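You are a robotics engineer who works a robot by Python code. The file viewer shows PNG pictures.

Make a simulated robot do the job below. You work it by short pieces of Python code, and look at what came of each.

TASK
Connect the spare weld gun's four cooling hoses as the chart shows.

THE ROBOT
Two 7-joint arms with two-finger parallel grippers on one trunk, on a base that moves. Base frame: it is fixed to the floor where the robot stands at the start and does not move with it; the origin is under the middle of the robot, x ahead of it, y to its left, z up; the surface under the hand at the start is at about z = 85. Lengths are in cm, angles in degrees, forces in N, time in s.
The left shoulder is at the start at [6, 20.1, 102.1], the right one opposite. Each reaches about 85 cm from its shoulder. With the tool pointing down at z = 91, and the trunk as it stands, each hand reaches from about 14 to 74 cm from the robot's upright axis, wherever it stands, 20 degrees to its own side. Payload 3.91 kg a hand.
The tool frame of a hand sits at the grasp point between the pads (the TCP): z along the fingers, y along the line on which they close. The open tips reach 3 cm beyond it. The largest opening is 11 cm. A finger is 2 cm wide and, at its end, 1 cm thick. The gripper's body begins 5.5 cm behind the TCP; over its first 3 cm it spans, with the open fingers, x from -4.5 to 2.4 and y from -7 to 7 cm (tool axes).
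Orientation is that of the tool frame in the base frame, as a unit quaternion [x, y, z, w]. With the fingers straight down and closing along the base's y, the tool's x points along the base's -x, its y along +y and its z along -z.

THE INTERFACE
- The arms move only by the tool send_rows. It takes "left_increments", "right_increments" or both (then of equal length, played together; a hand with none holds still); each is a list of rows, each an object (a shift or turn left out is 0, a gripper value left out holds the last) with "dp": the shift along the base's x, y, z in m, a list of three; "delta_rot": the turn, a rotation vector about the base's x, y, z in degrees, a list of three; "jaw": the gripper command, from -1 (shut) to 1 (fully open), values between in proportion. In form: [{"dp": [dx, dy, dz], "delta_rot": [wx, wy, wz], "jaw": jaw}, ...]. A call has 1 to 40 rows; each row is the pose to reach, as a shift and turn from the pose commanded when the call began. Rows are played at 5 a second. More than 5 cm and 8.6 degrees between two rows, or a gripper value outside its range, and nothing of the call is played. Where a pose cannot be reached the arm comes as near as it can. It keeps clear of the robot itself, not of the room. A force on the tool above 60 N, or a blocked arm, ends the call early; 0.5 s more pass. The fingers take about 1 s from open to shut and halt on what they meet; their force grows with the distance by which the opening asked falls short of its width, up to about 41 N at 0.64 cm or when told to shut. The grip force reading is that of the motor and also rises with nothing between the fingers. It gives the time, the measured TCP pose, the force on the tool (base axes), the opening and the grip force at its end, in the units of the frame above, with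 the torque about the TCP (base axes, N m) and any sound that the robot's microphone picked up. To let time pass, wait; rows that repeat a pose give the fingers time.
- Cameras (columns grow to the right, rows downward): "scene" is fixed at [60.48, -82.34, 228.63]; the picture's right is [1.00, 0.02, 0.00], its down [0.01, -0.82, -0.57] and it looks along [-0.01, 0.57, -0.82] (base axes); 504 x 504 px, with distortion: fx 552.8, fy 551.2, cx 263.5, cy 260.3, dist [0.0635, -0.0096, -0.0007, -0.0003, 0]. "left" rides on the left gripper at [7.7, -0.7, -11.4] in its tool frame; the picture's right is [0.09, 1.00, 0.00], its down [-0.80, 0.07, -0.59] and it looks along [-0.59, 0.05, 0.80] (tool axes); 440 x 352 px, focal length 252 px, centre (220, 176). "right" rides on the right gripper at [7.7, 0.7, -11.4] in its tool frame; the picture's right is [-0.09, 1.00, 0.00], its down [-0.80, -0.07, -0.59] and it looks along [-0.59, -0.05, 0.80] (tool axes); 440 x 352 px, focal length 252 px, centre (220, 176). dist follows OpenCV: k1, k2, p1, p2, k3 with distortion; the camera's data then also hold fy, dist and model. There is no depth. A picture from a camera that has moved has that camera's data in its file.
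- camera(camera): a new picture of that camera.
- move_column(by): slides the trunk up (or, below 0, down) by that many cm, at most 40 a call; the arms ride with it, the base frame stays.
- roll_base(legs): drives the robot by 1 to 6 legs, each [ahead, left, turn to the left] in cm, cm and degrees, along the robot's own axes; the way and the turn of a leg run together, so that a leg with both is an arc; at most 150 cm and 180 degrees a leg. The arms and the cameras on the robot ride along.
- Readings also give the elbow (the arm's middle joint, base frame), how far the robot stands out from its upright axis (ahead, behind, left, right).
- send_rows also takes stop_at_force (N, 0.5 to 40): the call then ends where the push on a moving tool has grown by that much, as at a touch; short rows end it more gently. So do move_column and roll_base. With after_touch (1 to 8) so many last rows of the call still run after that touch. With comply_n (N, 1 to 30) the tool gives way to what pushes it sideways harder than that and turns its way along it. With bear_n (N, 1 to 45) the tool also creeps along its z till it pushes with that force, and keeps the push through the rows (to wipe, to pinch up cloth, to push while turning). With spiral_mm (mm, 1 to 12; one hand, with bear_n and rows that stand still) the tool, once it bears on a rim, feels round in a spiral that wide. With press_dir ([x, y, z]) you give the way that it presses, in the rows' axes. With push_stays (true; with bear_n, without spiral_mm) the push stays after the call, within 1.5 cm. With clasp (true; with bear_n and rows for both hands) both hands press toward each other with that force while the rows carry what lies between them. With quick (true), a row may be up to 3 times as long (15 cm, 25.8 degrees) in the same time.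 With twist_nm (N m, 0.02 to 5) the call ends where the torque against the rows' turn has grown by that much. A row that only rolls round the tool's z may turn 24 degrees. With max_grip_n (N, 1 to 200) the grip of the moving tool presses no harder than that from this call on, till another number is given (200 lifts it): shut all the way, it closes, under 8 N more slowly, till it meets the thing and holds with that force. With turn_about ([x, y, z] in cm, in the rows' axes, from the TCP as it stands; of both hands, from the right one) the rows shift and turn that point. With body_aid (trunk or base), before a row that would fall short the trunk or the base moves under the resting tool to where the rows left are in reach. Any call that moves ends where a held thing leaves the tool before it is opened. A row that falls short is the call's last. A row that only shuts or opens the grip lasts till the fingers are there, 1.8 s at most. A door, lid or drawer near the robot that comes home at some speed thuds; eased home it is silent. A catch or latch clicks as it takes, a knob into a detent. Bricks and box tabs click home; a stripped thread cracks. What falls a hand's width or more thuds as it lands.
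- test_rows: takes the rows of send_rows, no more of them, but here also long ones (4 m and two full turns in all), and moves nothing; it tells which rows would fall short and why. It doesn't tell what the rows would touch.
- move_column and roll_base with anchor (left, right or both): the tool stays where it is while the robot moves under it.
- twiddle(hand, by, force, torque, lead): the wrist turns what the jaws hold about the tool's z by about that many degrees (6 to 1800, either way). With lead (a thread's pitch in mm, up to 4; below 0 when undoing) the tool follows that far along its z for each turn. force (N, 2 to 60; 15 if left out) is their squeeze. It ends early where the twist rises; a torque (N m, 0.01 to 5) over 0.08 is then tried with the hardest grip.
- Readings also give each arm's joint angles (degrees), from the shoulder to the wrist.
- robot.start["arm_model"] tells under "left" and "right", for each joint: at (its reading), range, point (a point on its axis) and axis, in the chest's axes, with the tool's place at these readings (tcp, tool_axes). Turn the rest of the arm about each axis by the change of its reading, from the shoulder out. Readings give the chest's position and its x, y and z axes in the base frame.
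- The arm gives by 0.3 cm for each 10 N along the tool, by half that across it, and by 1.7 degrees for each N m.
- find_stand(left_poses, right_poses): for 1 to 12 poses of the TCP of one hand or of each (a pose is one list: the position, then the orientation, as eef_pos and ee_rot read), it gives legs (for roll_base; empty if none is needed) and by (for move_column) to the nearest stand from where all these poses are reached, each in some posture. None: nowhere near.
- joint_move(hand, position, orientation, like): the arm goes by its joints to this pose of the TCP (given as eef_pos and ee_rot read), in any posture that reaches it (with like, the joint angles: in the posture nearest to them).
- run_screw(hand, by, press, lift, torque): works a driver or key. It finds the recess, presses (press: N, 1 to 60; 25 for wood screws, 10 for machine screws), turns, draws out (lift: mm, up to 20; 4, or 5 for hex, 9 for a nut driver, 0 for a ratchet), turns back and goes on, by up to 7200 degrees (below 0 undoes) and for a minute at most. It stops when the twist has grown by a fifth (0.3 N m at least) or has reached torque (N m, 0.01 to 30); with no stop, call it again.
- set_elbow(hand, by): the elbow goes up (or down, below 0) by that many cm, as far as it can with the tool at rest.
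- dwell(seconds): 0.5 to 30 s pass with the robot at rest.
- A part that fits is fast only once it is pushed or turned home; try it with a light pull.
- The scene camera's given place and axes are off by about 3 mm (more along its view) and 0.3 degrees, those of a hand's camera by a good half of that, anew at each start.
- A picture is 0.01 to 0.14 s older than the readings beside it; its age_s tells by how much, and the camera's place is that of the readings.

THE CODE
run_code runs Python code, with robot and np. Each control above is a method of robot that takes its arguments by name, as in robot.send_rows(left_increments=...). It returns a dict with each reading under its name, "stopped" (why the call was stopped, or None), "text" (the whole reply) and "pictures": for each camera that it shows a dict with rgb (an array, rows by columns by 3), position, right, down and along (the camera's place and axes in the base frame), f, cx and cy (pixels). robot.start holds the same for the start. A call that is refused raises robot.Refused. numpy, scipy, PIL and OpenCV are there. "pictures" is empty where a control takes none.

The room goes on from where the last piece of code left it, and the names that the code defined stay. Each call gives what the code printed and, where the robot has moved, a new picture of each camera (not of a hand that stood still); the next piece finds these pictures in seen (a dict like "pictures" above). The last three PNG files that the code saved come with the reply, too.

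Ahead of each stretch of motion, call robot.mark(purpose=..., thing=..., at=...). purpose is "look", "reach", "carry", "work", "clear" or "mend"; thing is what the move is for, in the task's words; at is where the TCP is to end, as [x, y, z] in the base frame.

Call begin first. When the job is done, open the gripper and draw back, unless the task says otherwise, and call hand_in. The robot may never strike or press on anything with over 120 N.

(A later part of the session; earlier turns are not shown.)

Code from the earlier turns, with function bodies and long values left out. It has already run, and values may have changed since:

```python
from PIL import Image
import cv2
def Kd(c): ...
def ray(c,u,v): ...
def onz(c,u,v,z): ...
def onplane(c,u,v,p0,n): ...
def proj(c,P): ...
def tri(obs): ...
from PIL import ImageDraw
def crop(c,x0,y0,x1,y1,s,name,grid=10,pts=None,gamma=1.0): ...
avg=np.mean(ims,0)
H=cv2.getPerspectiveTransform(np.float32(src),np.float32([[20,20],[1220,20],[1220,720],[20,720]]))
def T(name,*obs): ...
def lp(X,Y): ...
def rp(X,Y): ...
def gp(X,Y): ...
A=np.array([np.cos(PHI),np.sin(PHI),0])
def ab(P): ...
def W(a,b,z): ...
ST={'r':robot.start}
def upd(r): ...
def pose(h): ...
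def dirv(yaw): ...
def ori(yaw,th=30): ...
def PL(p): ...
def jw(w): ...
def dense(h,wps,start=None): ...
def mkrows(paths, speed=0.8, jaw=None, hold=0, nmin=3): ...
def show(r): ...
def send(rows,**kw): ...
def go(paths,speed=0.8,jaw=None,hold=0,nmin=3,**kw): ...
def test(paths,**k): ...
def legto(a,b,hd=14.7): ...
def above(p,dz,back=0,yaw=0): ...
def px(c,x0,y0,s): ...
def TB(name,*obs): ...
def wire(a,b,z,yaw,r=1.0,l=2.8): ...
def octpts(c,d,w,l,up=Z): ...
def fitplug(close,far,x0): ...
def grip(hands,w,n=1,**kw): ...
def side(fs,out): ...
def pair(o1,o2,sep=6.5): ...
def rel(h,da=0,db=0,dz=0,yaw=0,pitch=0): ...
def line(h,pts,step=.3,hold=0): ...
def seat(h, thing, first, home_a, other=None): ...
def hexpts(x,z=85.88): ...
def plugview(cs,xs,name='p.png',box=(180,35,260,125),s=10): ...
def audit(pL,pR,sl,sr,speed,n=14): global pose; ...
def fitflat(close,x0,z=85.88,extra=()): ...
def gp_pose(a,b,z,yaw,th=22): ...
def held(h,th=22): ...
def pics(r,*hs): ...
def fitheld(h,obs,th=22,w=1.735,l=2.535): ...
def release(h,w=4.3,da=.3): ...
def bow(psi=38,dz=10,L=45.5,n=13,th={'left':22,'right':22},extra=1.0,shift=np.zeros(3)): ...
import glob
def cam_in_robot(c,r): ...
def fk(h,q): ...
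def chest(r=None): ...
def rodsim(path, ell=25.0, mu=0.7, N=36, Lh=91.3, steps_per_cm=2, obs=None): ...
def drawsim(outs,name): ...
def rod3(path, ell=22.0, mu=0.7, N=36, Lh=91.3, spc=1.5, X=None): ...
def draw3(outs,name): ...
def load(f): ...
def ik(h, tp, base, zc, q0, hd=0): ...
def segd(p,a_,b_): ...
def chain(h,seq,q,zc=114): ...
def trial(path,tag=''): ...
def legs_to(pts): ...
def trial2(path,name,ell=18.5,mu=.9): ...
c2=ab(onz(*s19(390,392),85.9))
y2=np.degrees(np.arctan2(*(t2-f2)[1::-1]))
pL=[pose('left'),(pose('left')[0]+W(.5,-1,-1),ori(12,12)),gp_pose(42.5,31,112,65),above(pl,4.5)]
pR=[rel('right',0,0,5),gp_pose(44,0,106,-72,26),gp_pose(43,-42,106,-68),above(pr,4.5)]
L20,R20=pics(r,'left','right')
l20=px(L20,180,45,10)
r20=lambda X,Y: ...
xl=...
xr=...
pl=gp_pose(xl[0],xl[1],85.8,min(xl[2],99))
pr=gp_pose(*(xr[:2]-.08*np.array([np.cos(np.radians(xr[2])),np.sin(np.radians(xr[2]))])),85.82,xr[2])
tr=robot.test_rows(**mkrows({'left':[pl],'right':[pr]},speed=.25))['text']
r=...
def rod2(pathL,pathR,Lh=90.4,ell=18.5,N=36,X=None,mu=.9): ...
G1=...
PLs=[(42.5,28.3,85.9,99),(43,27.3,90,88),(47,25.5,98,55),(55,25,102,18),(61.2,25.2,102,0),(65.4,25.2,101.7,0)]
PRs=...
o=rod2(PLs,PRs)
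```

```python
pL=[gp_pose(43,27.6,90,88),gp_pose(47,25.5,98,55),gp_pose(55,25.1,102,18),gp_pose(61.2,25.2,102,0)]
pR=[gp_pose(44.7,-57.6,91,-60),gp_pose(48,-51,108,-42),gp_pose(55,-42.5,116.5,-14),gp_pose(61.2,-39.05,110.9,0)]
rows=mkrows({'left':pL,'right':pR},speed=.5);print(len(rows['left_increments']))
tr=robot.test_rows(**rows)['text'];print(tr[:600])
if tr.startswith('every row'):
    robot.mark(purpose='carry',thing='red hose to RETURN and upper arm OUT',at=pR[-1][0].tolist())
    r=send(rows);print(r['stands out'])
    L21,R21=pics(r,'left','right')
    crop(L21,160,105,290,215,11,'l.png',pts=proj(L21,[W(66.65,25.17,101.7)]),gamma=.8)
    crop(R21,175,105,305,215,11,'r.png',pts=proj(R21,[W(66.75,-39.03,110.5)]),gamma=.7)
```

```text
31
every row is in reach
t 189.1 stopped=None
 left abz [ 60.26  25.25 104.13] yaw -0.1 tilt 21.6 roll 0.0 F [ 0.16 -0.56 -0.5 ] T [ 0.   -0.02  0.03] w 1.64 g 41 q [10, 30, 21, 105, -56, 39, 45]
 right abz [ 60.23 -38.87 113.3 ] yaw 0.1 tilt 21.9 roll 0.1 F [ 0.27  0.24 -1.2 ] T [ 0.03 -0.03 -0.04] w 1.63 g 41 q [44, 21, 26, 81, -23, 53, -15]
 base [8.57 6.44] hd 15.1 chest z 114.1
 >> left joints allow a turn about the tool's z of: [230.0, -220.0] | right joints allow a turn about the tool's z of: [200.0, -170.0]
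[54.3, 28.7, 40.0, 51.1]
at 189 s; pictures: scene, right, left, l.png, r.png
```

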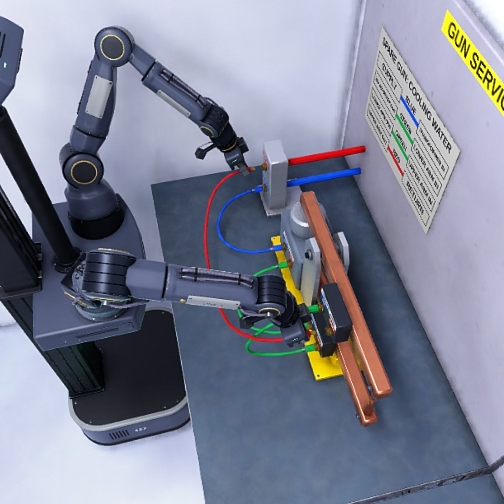

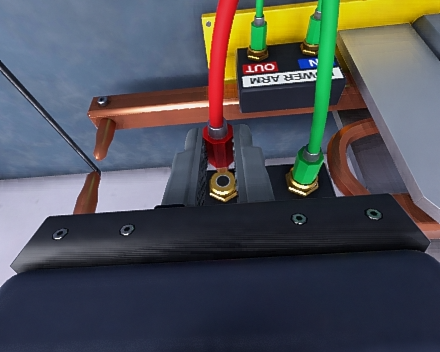

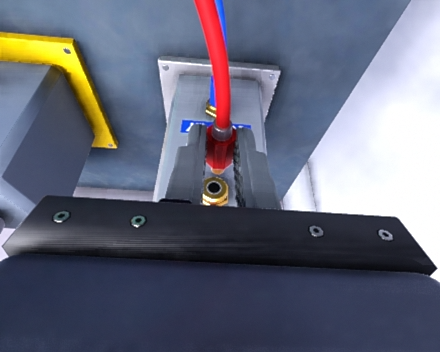

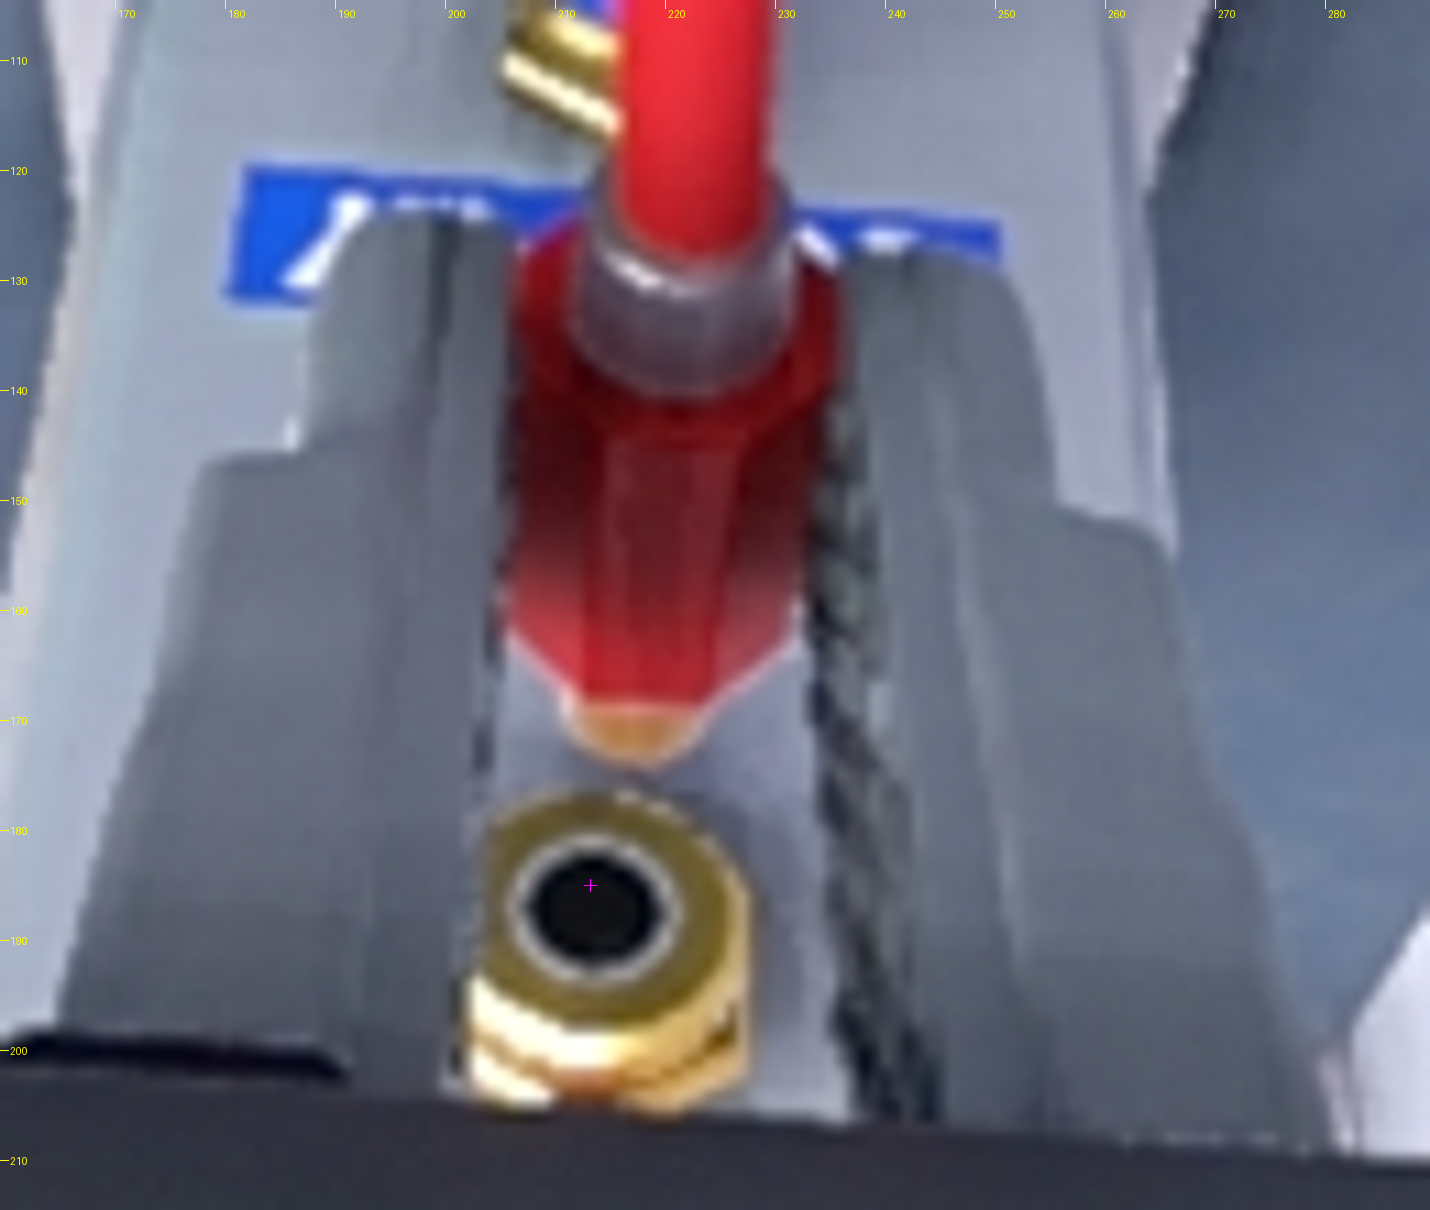

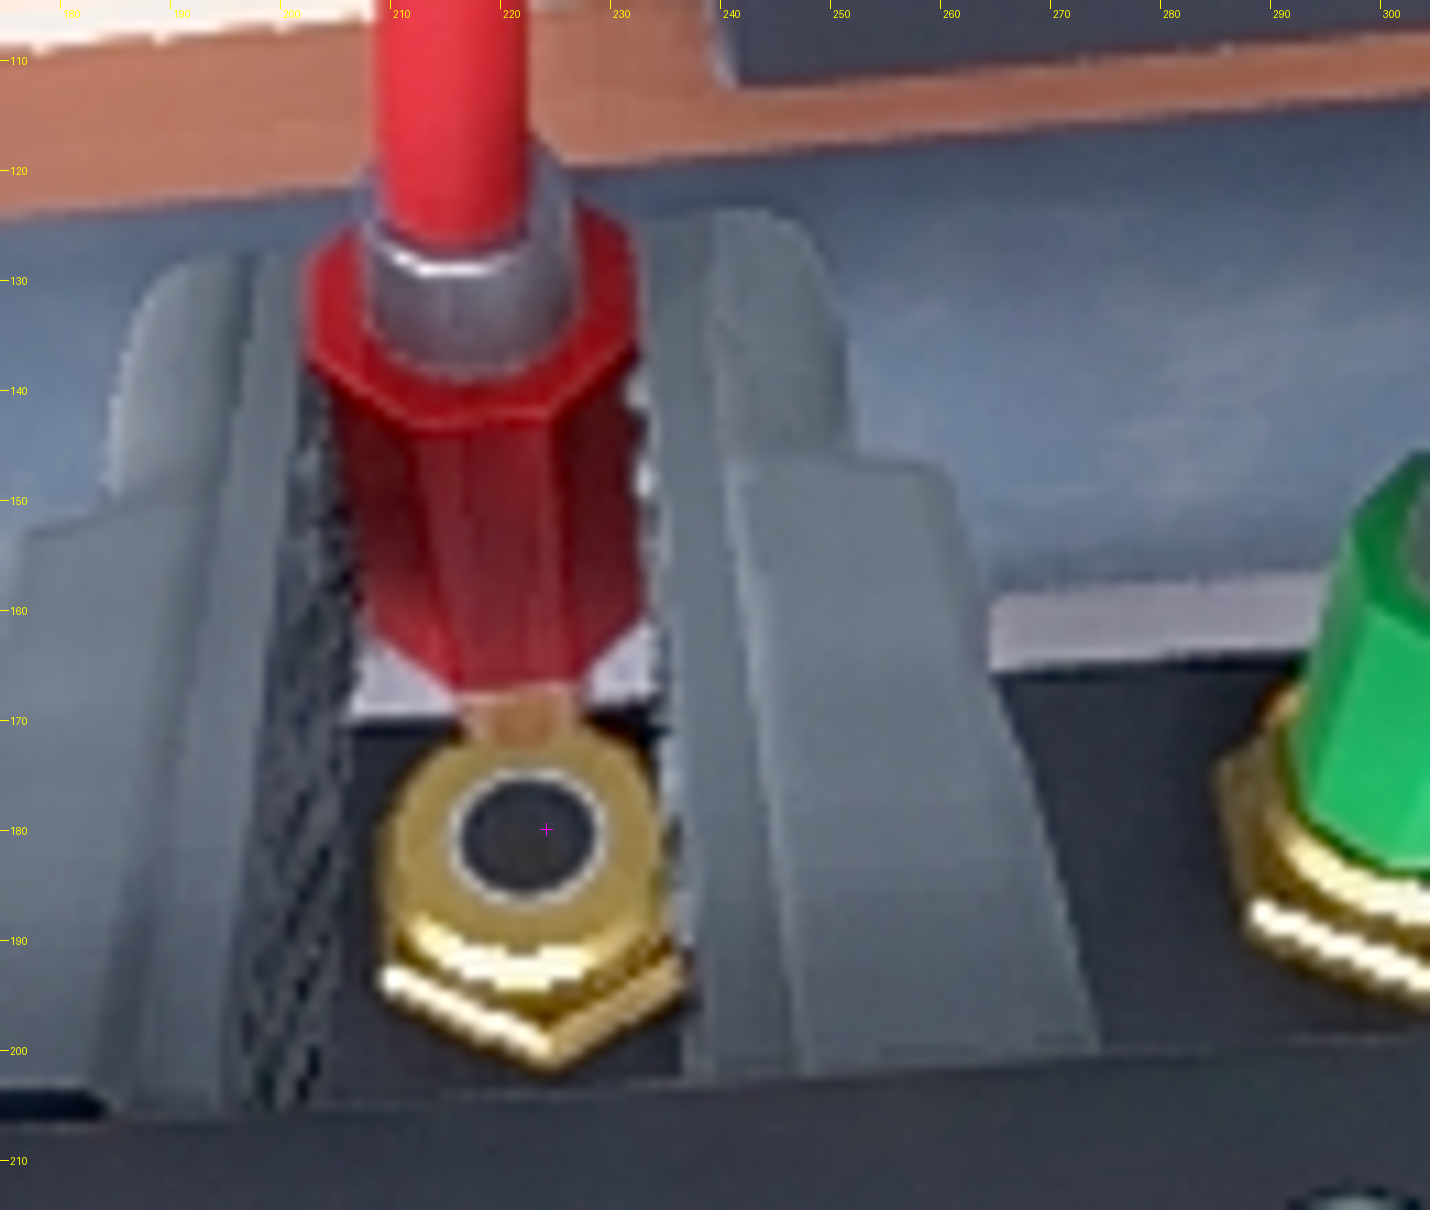

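```python
l21=px(L21,160,105,11);r21=px(R21,175,105,11)
pL_=ab(onplane(*l21(596,908),W(66.62,0,0),A));pR_=ab(onplane(*r21(527,836),W(66.75,0,0),A))
dl=pL_-ab(pose('left')[0])-[1.14,-.09,-2.32];dr=pR_-ab(pose('right')[0])-[1.2,-.1,-2.3];print(dl,dr)
ok=seat('left','red hose plug into RETURN',(2,(dl[1]-.06)/2,(dl[2]+.12)/2),64.2,other=('right',line('right',[(2,(dr[1]-.22)/2,(dr[2]-.4)/2,.5)])));print(ok,ST['r']['stands out'])
if ok:
    ok=seat('right','red hose plug into upper arm OUT',(0,0,0),64.28,other=('left',line('left',[(.35,0,0,.2)])));print(ok)
```

```text
[5.22 0.05 0.1 ] [ 5.32 -0.21 -0.45]
t 192.3 stopped=stopped in row 14 (left hand): the force on the tool changed by as much as was asked; the commanded pose now lies on the row's line, as far along as the tool got
 left abz [ 63.63  25.2  104.19] yaw -0.2 tilt 21.7 roll -0.1 F [-2.04  0.12  0.9 ] T [-0.   -0.01  0.03] w 1.63 g 41 q [9, 34, 21, 98, -54, 41, 41]
 right abz [ 62.34 -39.1  112.75] yaw 0.2 tilt 21.9 roll 0.2 F [ 0.   0.  -1.2] T [-0.01 -0.02 -0.03] w 1.63 g 41 q [41, 25, 26, 77, -25, 54, -14]
 base [8.58 6.43] hd 15.0 chest z 114.1
 >> left joints allow a turn about the tool's z of: [220.0, -220.0] | right joints allow a turn about the tool's z of: [200.0, -170.0] | stopped in row 14 (left hand): the force on the tool changed by as much as was asked; the commanded pose now lies on the row's line, as far along as the tool got
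t 194.5 stopped=None
 left abz [ 64.34  25.18 104.34] yaw -0.2 tilt 20.8 roll 0.0 F [-20.21  -2.56   3.5 ] T [-0.01  0.18 -0.01] w 1.63 g 41 q [9, 36, 21, 95, -52, 43, 39]
 right abz [ 62.11 -39.15 112.85] yaw 0.1 tilt 21.9 roll 0.3 F [-1.07 -0.13  0.1 ] T [-0.01  0.01 -0.04] w 1.63 g 41 q [41, 25, 25, 77, -25, 54, -14]
 base [8.56 6.43] hd 15.1 chest z 114.2
 >> left joints allow a turn about the tool's z of: [220.0, -210.0] | heard: snap
t 195.8 stopped=None
 left abz [ 64.01  25.28 104.34] yaw -0.2 tilt 22.2 roll -0.0 F [ 8.92 -2.65 -0.4 ] T [-0.06 -0.21 -0.03] w 1.63 g 41 q [9, 34, 20, 97, -54, 41, 41]
 right abz [ 62.29 -39.18 112.92] yaw 0.1 tilt 21.9 roll 0.2 F [ 0.69  0.65 -0.4 ] T [-0.02 -0.07 -0.05] w 1.63 g 41 q [41, 25, 26, 77, -25, 54, -14]
 base [8.6  6.43] hd 15.0 chest z 114.1
 >> left joints allow a turn about the tool's z of: [220.0, -220.0]
True [58.1, 28.7, 39.8, 51.4]
t 198.3 stopped=stopped in row 10 (right hand): the force on the tool changed by as much as was asked; the commanded pose now lies on the row's line, as far along as the tool got
 left abz [ 64.02  25.28 104.37] yaw -0.1 tilt 21.8 roll -0.1 F [-0.47 -1.01 -1.3 ] T [-0.05 -0.05  0.  ] w 1.63 g 41 q [9, 35, 21, 97, -54, 41, 41]
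 right abz [ 63.97 -39.13 112.78] yaw 0.2 tilt 21.5 roll 0.2 F [-0.69 -0.65  0.1 ] T [ 0.    0.05 -0.07] w 1.63 g 41 q [39, 28, 25, 73, -26, 56, -14]
 base [8.57 6.43] hd 15.1 chest z 114.2
 >> left joints allow a turn about the tool's z of: [220.0, -220.0] | right joints allow a turn about the tool's z of: [230.0, -170.0] | stopped in row 10 (right hand): the force on the tool changed by as much as was asked; the commanded pose now lies on the row's line, as far along as the tool got
t 200.5 stopped=None
 left abz [ 64.01  25.29 104.36] yaw -0.1 tilt 21.8 roll -0.1 F [ 2.95 -0.98 -2.1 ] T [ 0.01 -0.    0.04] w 1.63 g 41 q [9, 35, 21, 96, -54, 42, 41]
 right abz [ 64.27 -39.09 112.77] yaw 0.3 tilt 21.0 roll 0.4 F [-21.64   4.23   0.3 ] T [0.06 0.21 0.08] w 1.63 g 41 q [38, 29, 24, 70, -26, 58, -14]
 base [8.56 6.43] hd 15.0 chest z 114.1
 >> right joints allow a turn about the tool's z of: [230.0, -170.0] | heard: snap
t 202.1 stopped=None
 left abz [ 64.02  25.28 104.37] yaw -0.1 tilt 21.8 roll -0.1 F [-3.18  0.11  0.1 ] T [-0.05  0.01  0.01] w 1.63 g 41 q [9, 34, 21, 97, -53, 42, 41]
 right abz [ 64.27 -39.13 112.62] yaw 0.3 tilt 22.5 roll 0.2 F [10.67 -0.32 -3.5 ] T [-0.02 -0.14 -0.02] w 1.63 g 41 q [39, 28, 25, 73, -26, 55, -14]
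 base [8.58 6.43] hd 15.1 chest z 114.1
 >> right joints allow a turn about the tool's z of: [230.0, -170.0]
True
at 202 s; pictures: scene, right, left
```

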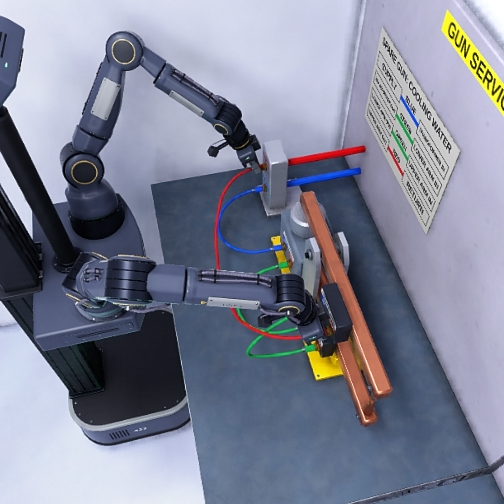

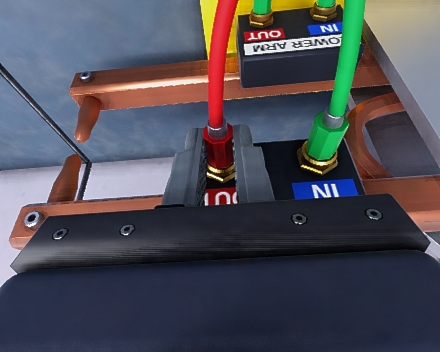

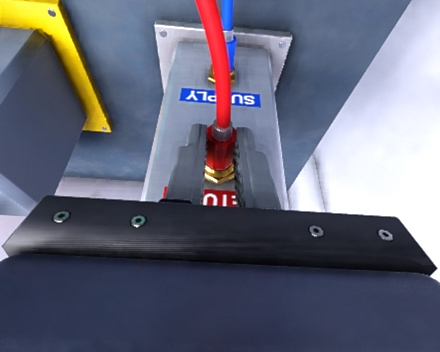

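```python
pL=[rel('left',-2.5,0,4.5),(W(54,19,120),ori(0,20)),(W(46,12,131),ori(0,16))]
pR=[rel('right',-2.5,0,4.5),(W(55,-34,125),ori(0,20)),(W(46,-27,133),ori(0,16))]
robot.mark(purpose='clear',thing='red hose',at=pR[-1][0].tolist())
r=send({'left_increments':[{'jaw':jw(4.3)}]*3,'right_increments':[{'dp':(W(.4,0,0)/100).tolist(),'jaw':jw(4.3)}]*3})
if min(r['left_gripper_width'],r['right_gripper_width'])>3.5:
    pL[0]=rel('left',-2.5,0,4.5);pR[0]=rel('right',-2.5,0,4.5)
    r=go({'left':pL,'right':pR},speed=.7,jaw={'left':(11,.45,1),'right':(11,.45,1)});print(r['stands out'])
    L22,R22,S22=pics(r,'left','right','scene')
    crop(L22,0,0,440,220,3,'l.png',grid=0);crop(R22,0,0,440,220,3,'r.png',grid=0,gamma=.8);crop(S22,190,130,400,400,5,'a.png',grid=0)
```

```text
t 202.9 stopped=None
 left abz [ 64.06  25.32 104.3 ] yaw -0.1 tilt 21.7 roll 0.0 F [-0.4  -0.72  0.9 ] T [-0.01  0.02 -0.02] w 4.32 g 0 q [9, 35, 21, 96, -53, 42, 41]
 right abz [ 64.27 -39.19 112.66] yaw 0.2 tilt 22.0 roll 0.4 F [ 0.26 -0.17 -0.5 ] T [-0.01  0.03  0.01] w 4.31 g 0 q [39, 28, 25, 72, -26, 56, -14]
 base [8.56 6.43] hd 15.0 chest z 114.1
 >> left joints allow a turn about the tool's z of: [220.0, -220.0] | right joints allow a turn about the tool's z of: [230.0, -170.0]
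t 206.9 stopped=None
 left abz [ 46.13  12.   130.95] yaw -0.1 tilt 16.2 roll -0.2 F [-0.58  0.15  0.4 ] T [-0.04 -0.07  0.  ] w 11.00 g 0 q [-15, 12, 37, 87, -32, 88, 50]
 right abz [ 46.02 -27.06 133.  ] yaw -0.1 tilt 16.0 roll -0.4 F [ 0.09  1.11 -0.2 ] T [-0.04  0.01  0.  ] w 11.03 g 0 q [34, -8, 30, 83, -15, 86, -8]
 base [8.57 6.44] hd 15.1 chest z 114.1
 >> left joints allow a turn about the tool's z of: [240.0, -120.0] | right joints allow a turn about the tool's z of: [230.0, -160.0]
[40.9, 28.7, 37.4, 40.5]
at 207 s; pictures: scene, right, left, l.png, r.png, a.png
```

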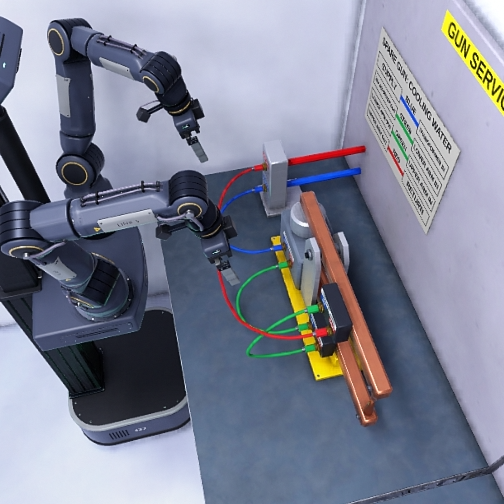

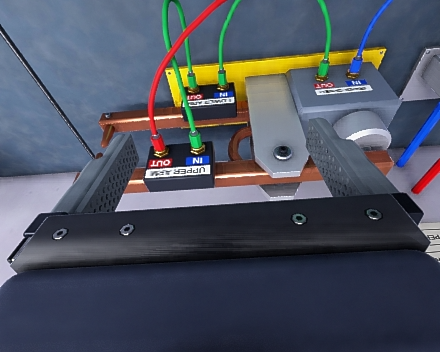

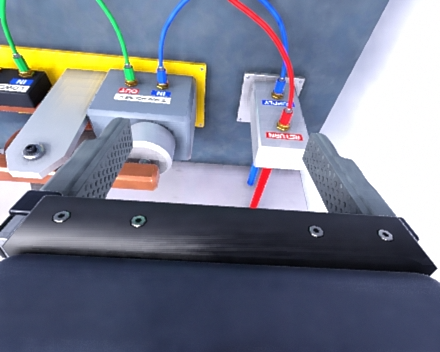

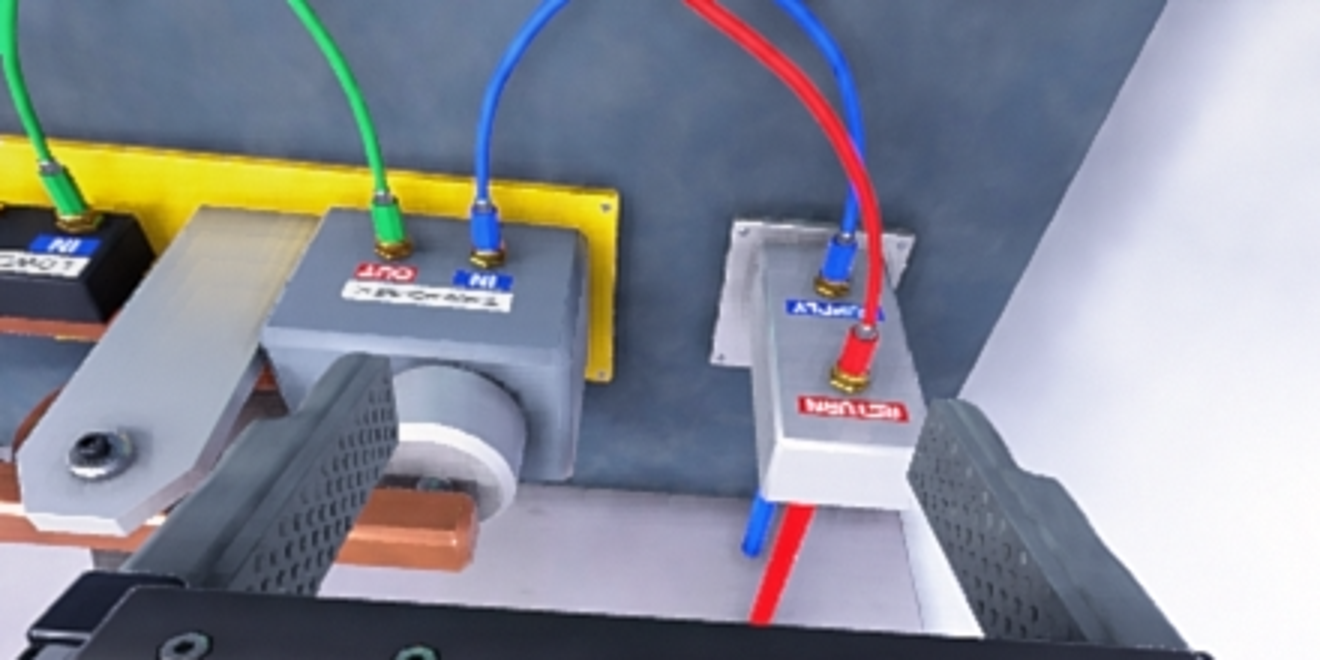

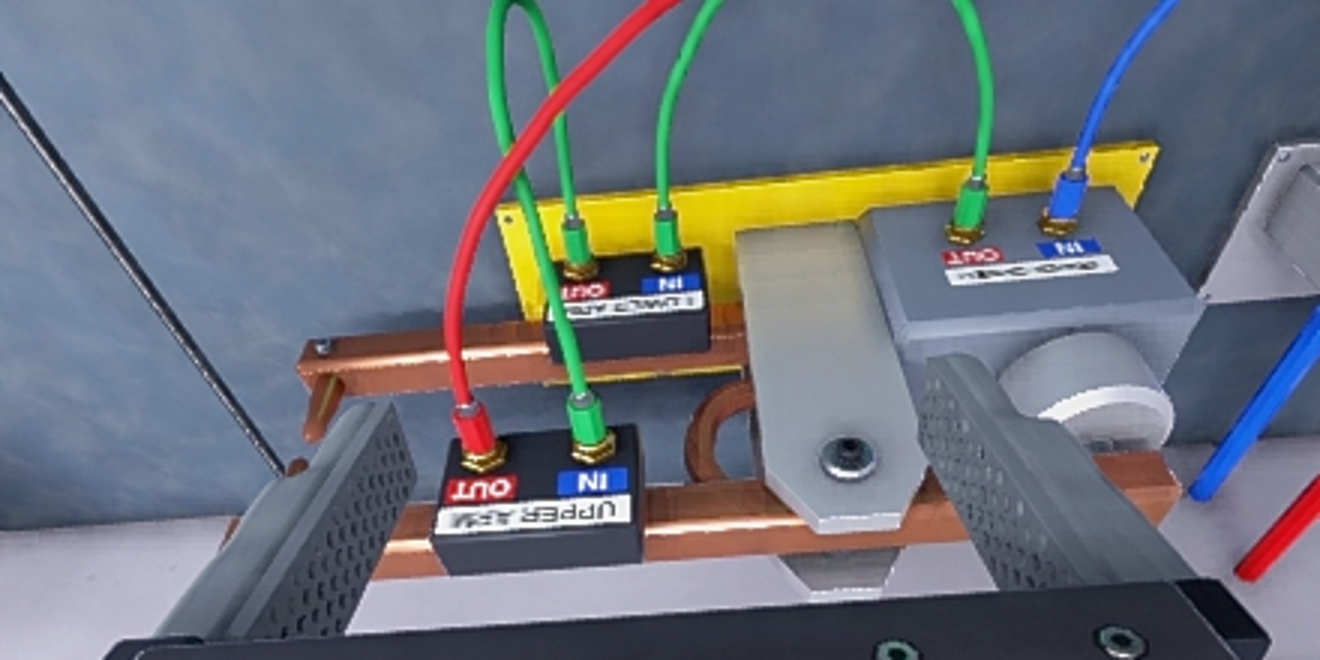

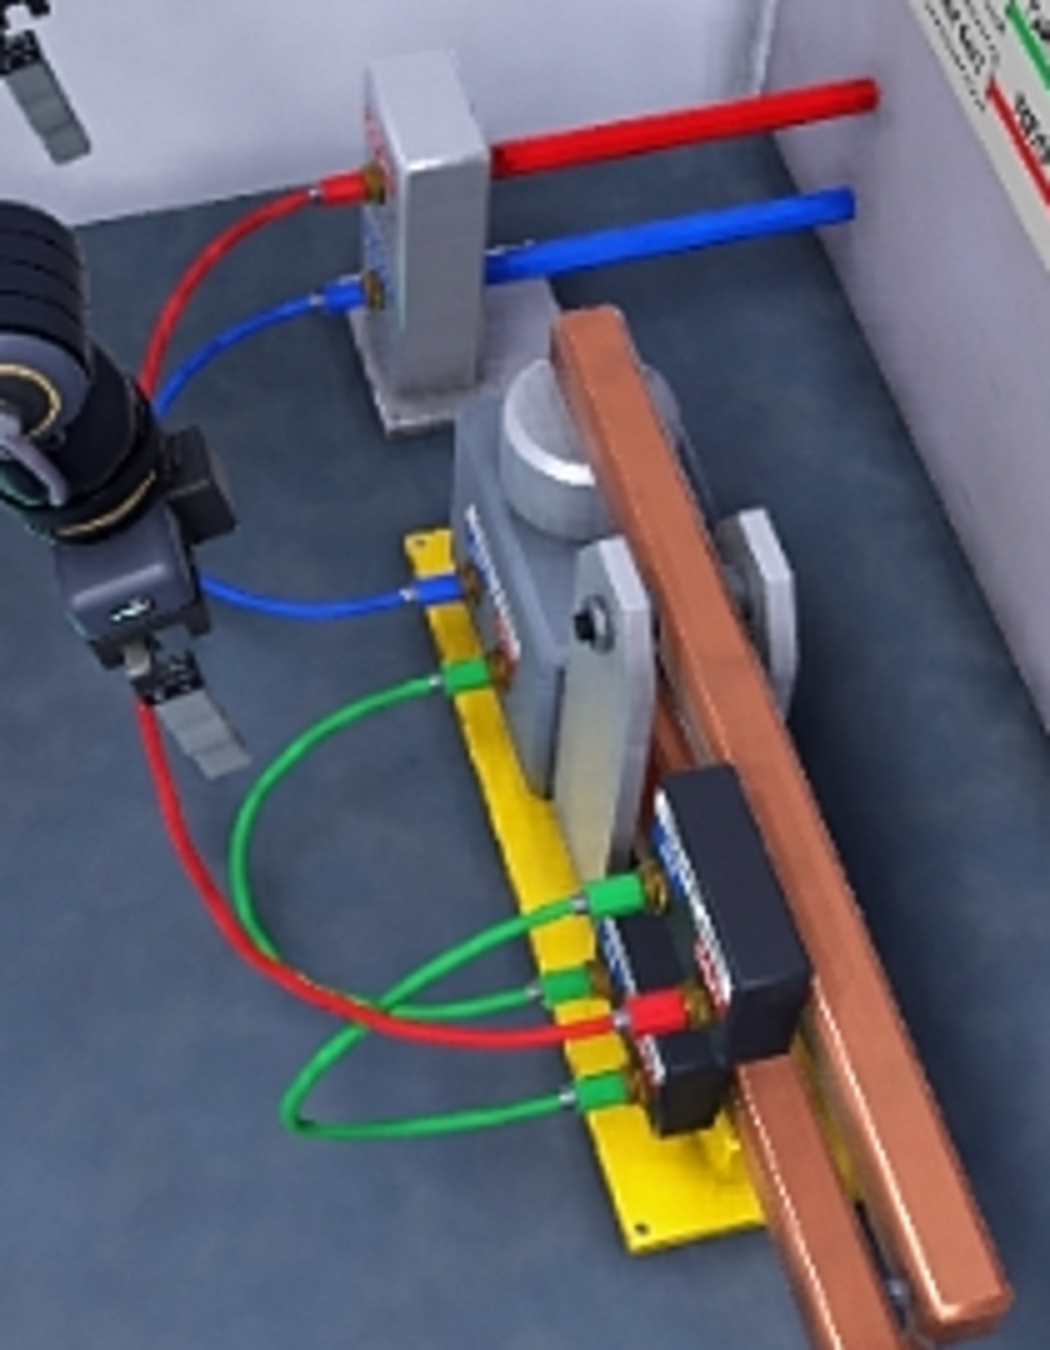

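```python
from PIL import ImageFont
fs=glob.glob('/usr/share/fonts/**/*Bold*.ttf',recursive=True)+glob.glob('/usr/**/DejaVuSans-Bold.ttf',recursive=True)
try: F=ImageFont.truetype(fs[0],60)
except Exception: F=ImageFont.load_default(60)
print(fs[:2])
rect=cv2.warpPerspective(avg.mean(2).astype(np.float32),H,(1240,740),flags=cv2.INTER_CUBIC)
names=['SUPPLY','RETURN','TRANSFORMER IN','TRANSFORMER OUT','LOWER ARM IN','LOWER ARM OUT','UPPER ARM IN','UPPER ARM OUT']
def tpl(t):
    im=Image.new('L',(900,100),255);ImageDraw.Draw(im).text((10,10),t,font=F,fill=0,stroke_width=0 if fs else 1);a=np.array(im);ys,xs=np.where(a<128);return a[ys.min():ys.max()+1,xs.min():xs.max()+1].astype(np.float32)
for (x0,x1),col in(((40,480),'from'),((755,1195),'to')):
    for i,yc in enumerate((225,362,498,635)):
        roi=rect[yc-42:yc+42,x0:x1];sc=[]
        for n in names:
            best=-1
            for w in range(250,400,4):
                for hh in(26,30,34,38,44):
                    t=np.pad(cv2.resize(tpl(n),(w,hh),interpolation=cv2.INTER_AREA),((6,6),(10,10)),constant_values=255)
                    t=cv2.GaussianBlur(t,(0,0),4.5)
                    best=max(best,cv2.matchTemplate(cv2.GaussianBlur(roi,(0,0),2.5),t,cv2.TM_CCOEFF_NORMED).max())
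            sc.append((round(float(best),3),n))
        print(col,i+1,sorted(sc)[::-1][:3])
crop(R22,400,210,440,270,16,'a.png',grid=0)
```

```text
[]
from 1 [(0.766, 'SUPPLY'), (0.602, 'TRANSFORMER OUT'), (0.568, 'TRANSFORMER IN')]
from 2 [(0.741, 'TRANSFORMER OUT'), (0.724, 'TRANSFORMER IN'), (0.696, 'UPPER ARM OUT')]
from 3 [(0.753, 'LOWER ARM OUT'), (0.735, 'LOWER ARM IN'), (0.729, 'UPPER ARM OUT')]
from 4 [(0.8, 'UPPER ARM IN'), (0.787, 'UPPER ARM OUT'), (0.706, 'LOWER ARM IN')]
to 1 [(0.852, 'TRANSFORMER IN'), (0.739, 'UPPER ARM IN'), (0.737, 'TRANSFORMER OUT')]
to 2 [(0.819, 'LOWER ARM IN'), (0.737, 'UPPER ARM IN'), (0.704, 'TRANSFORMER IN')]
to 3 [(0.849, 'UPPER ARM IN'), (0.747, 'LOWER ARM IN'), (0.668, 'TRANSFORMER IN')]
to 4 [(0.792, 'RETURN'), (0.607, 'UPPER ARM IN'), (0.59, 'LOWER ARM IN')]
at 207 s; pictures: a.png
```

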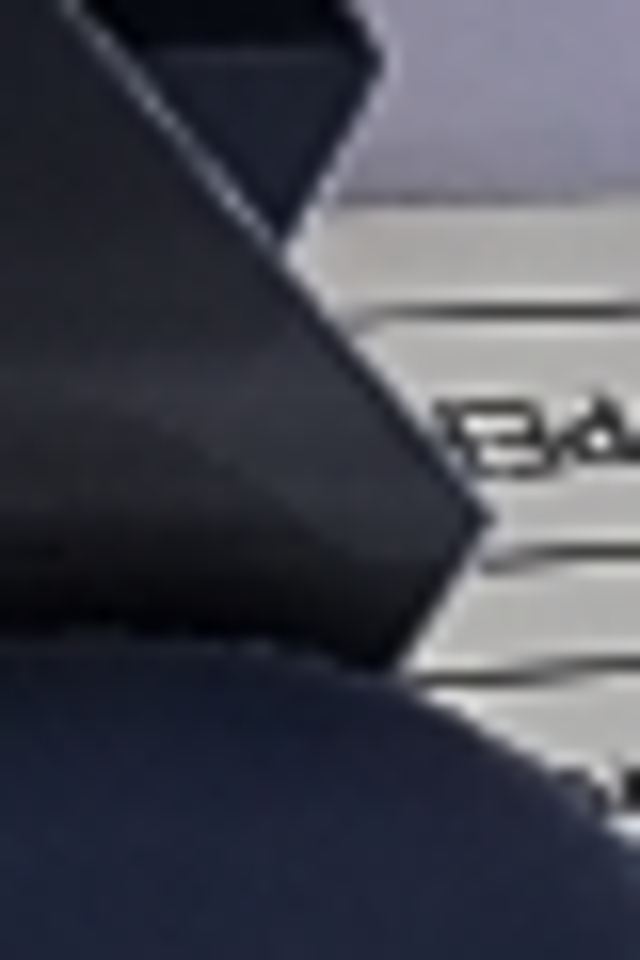

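Request:
hand_in()

```text
Handed in.
```

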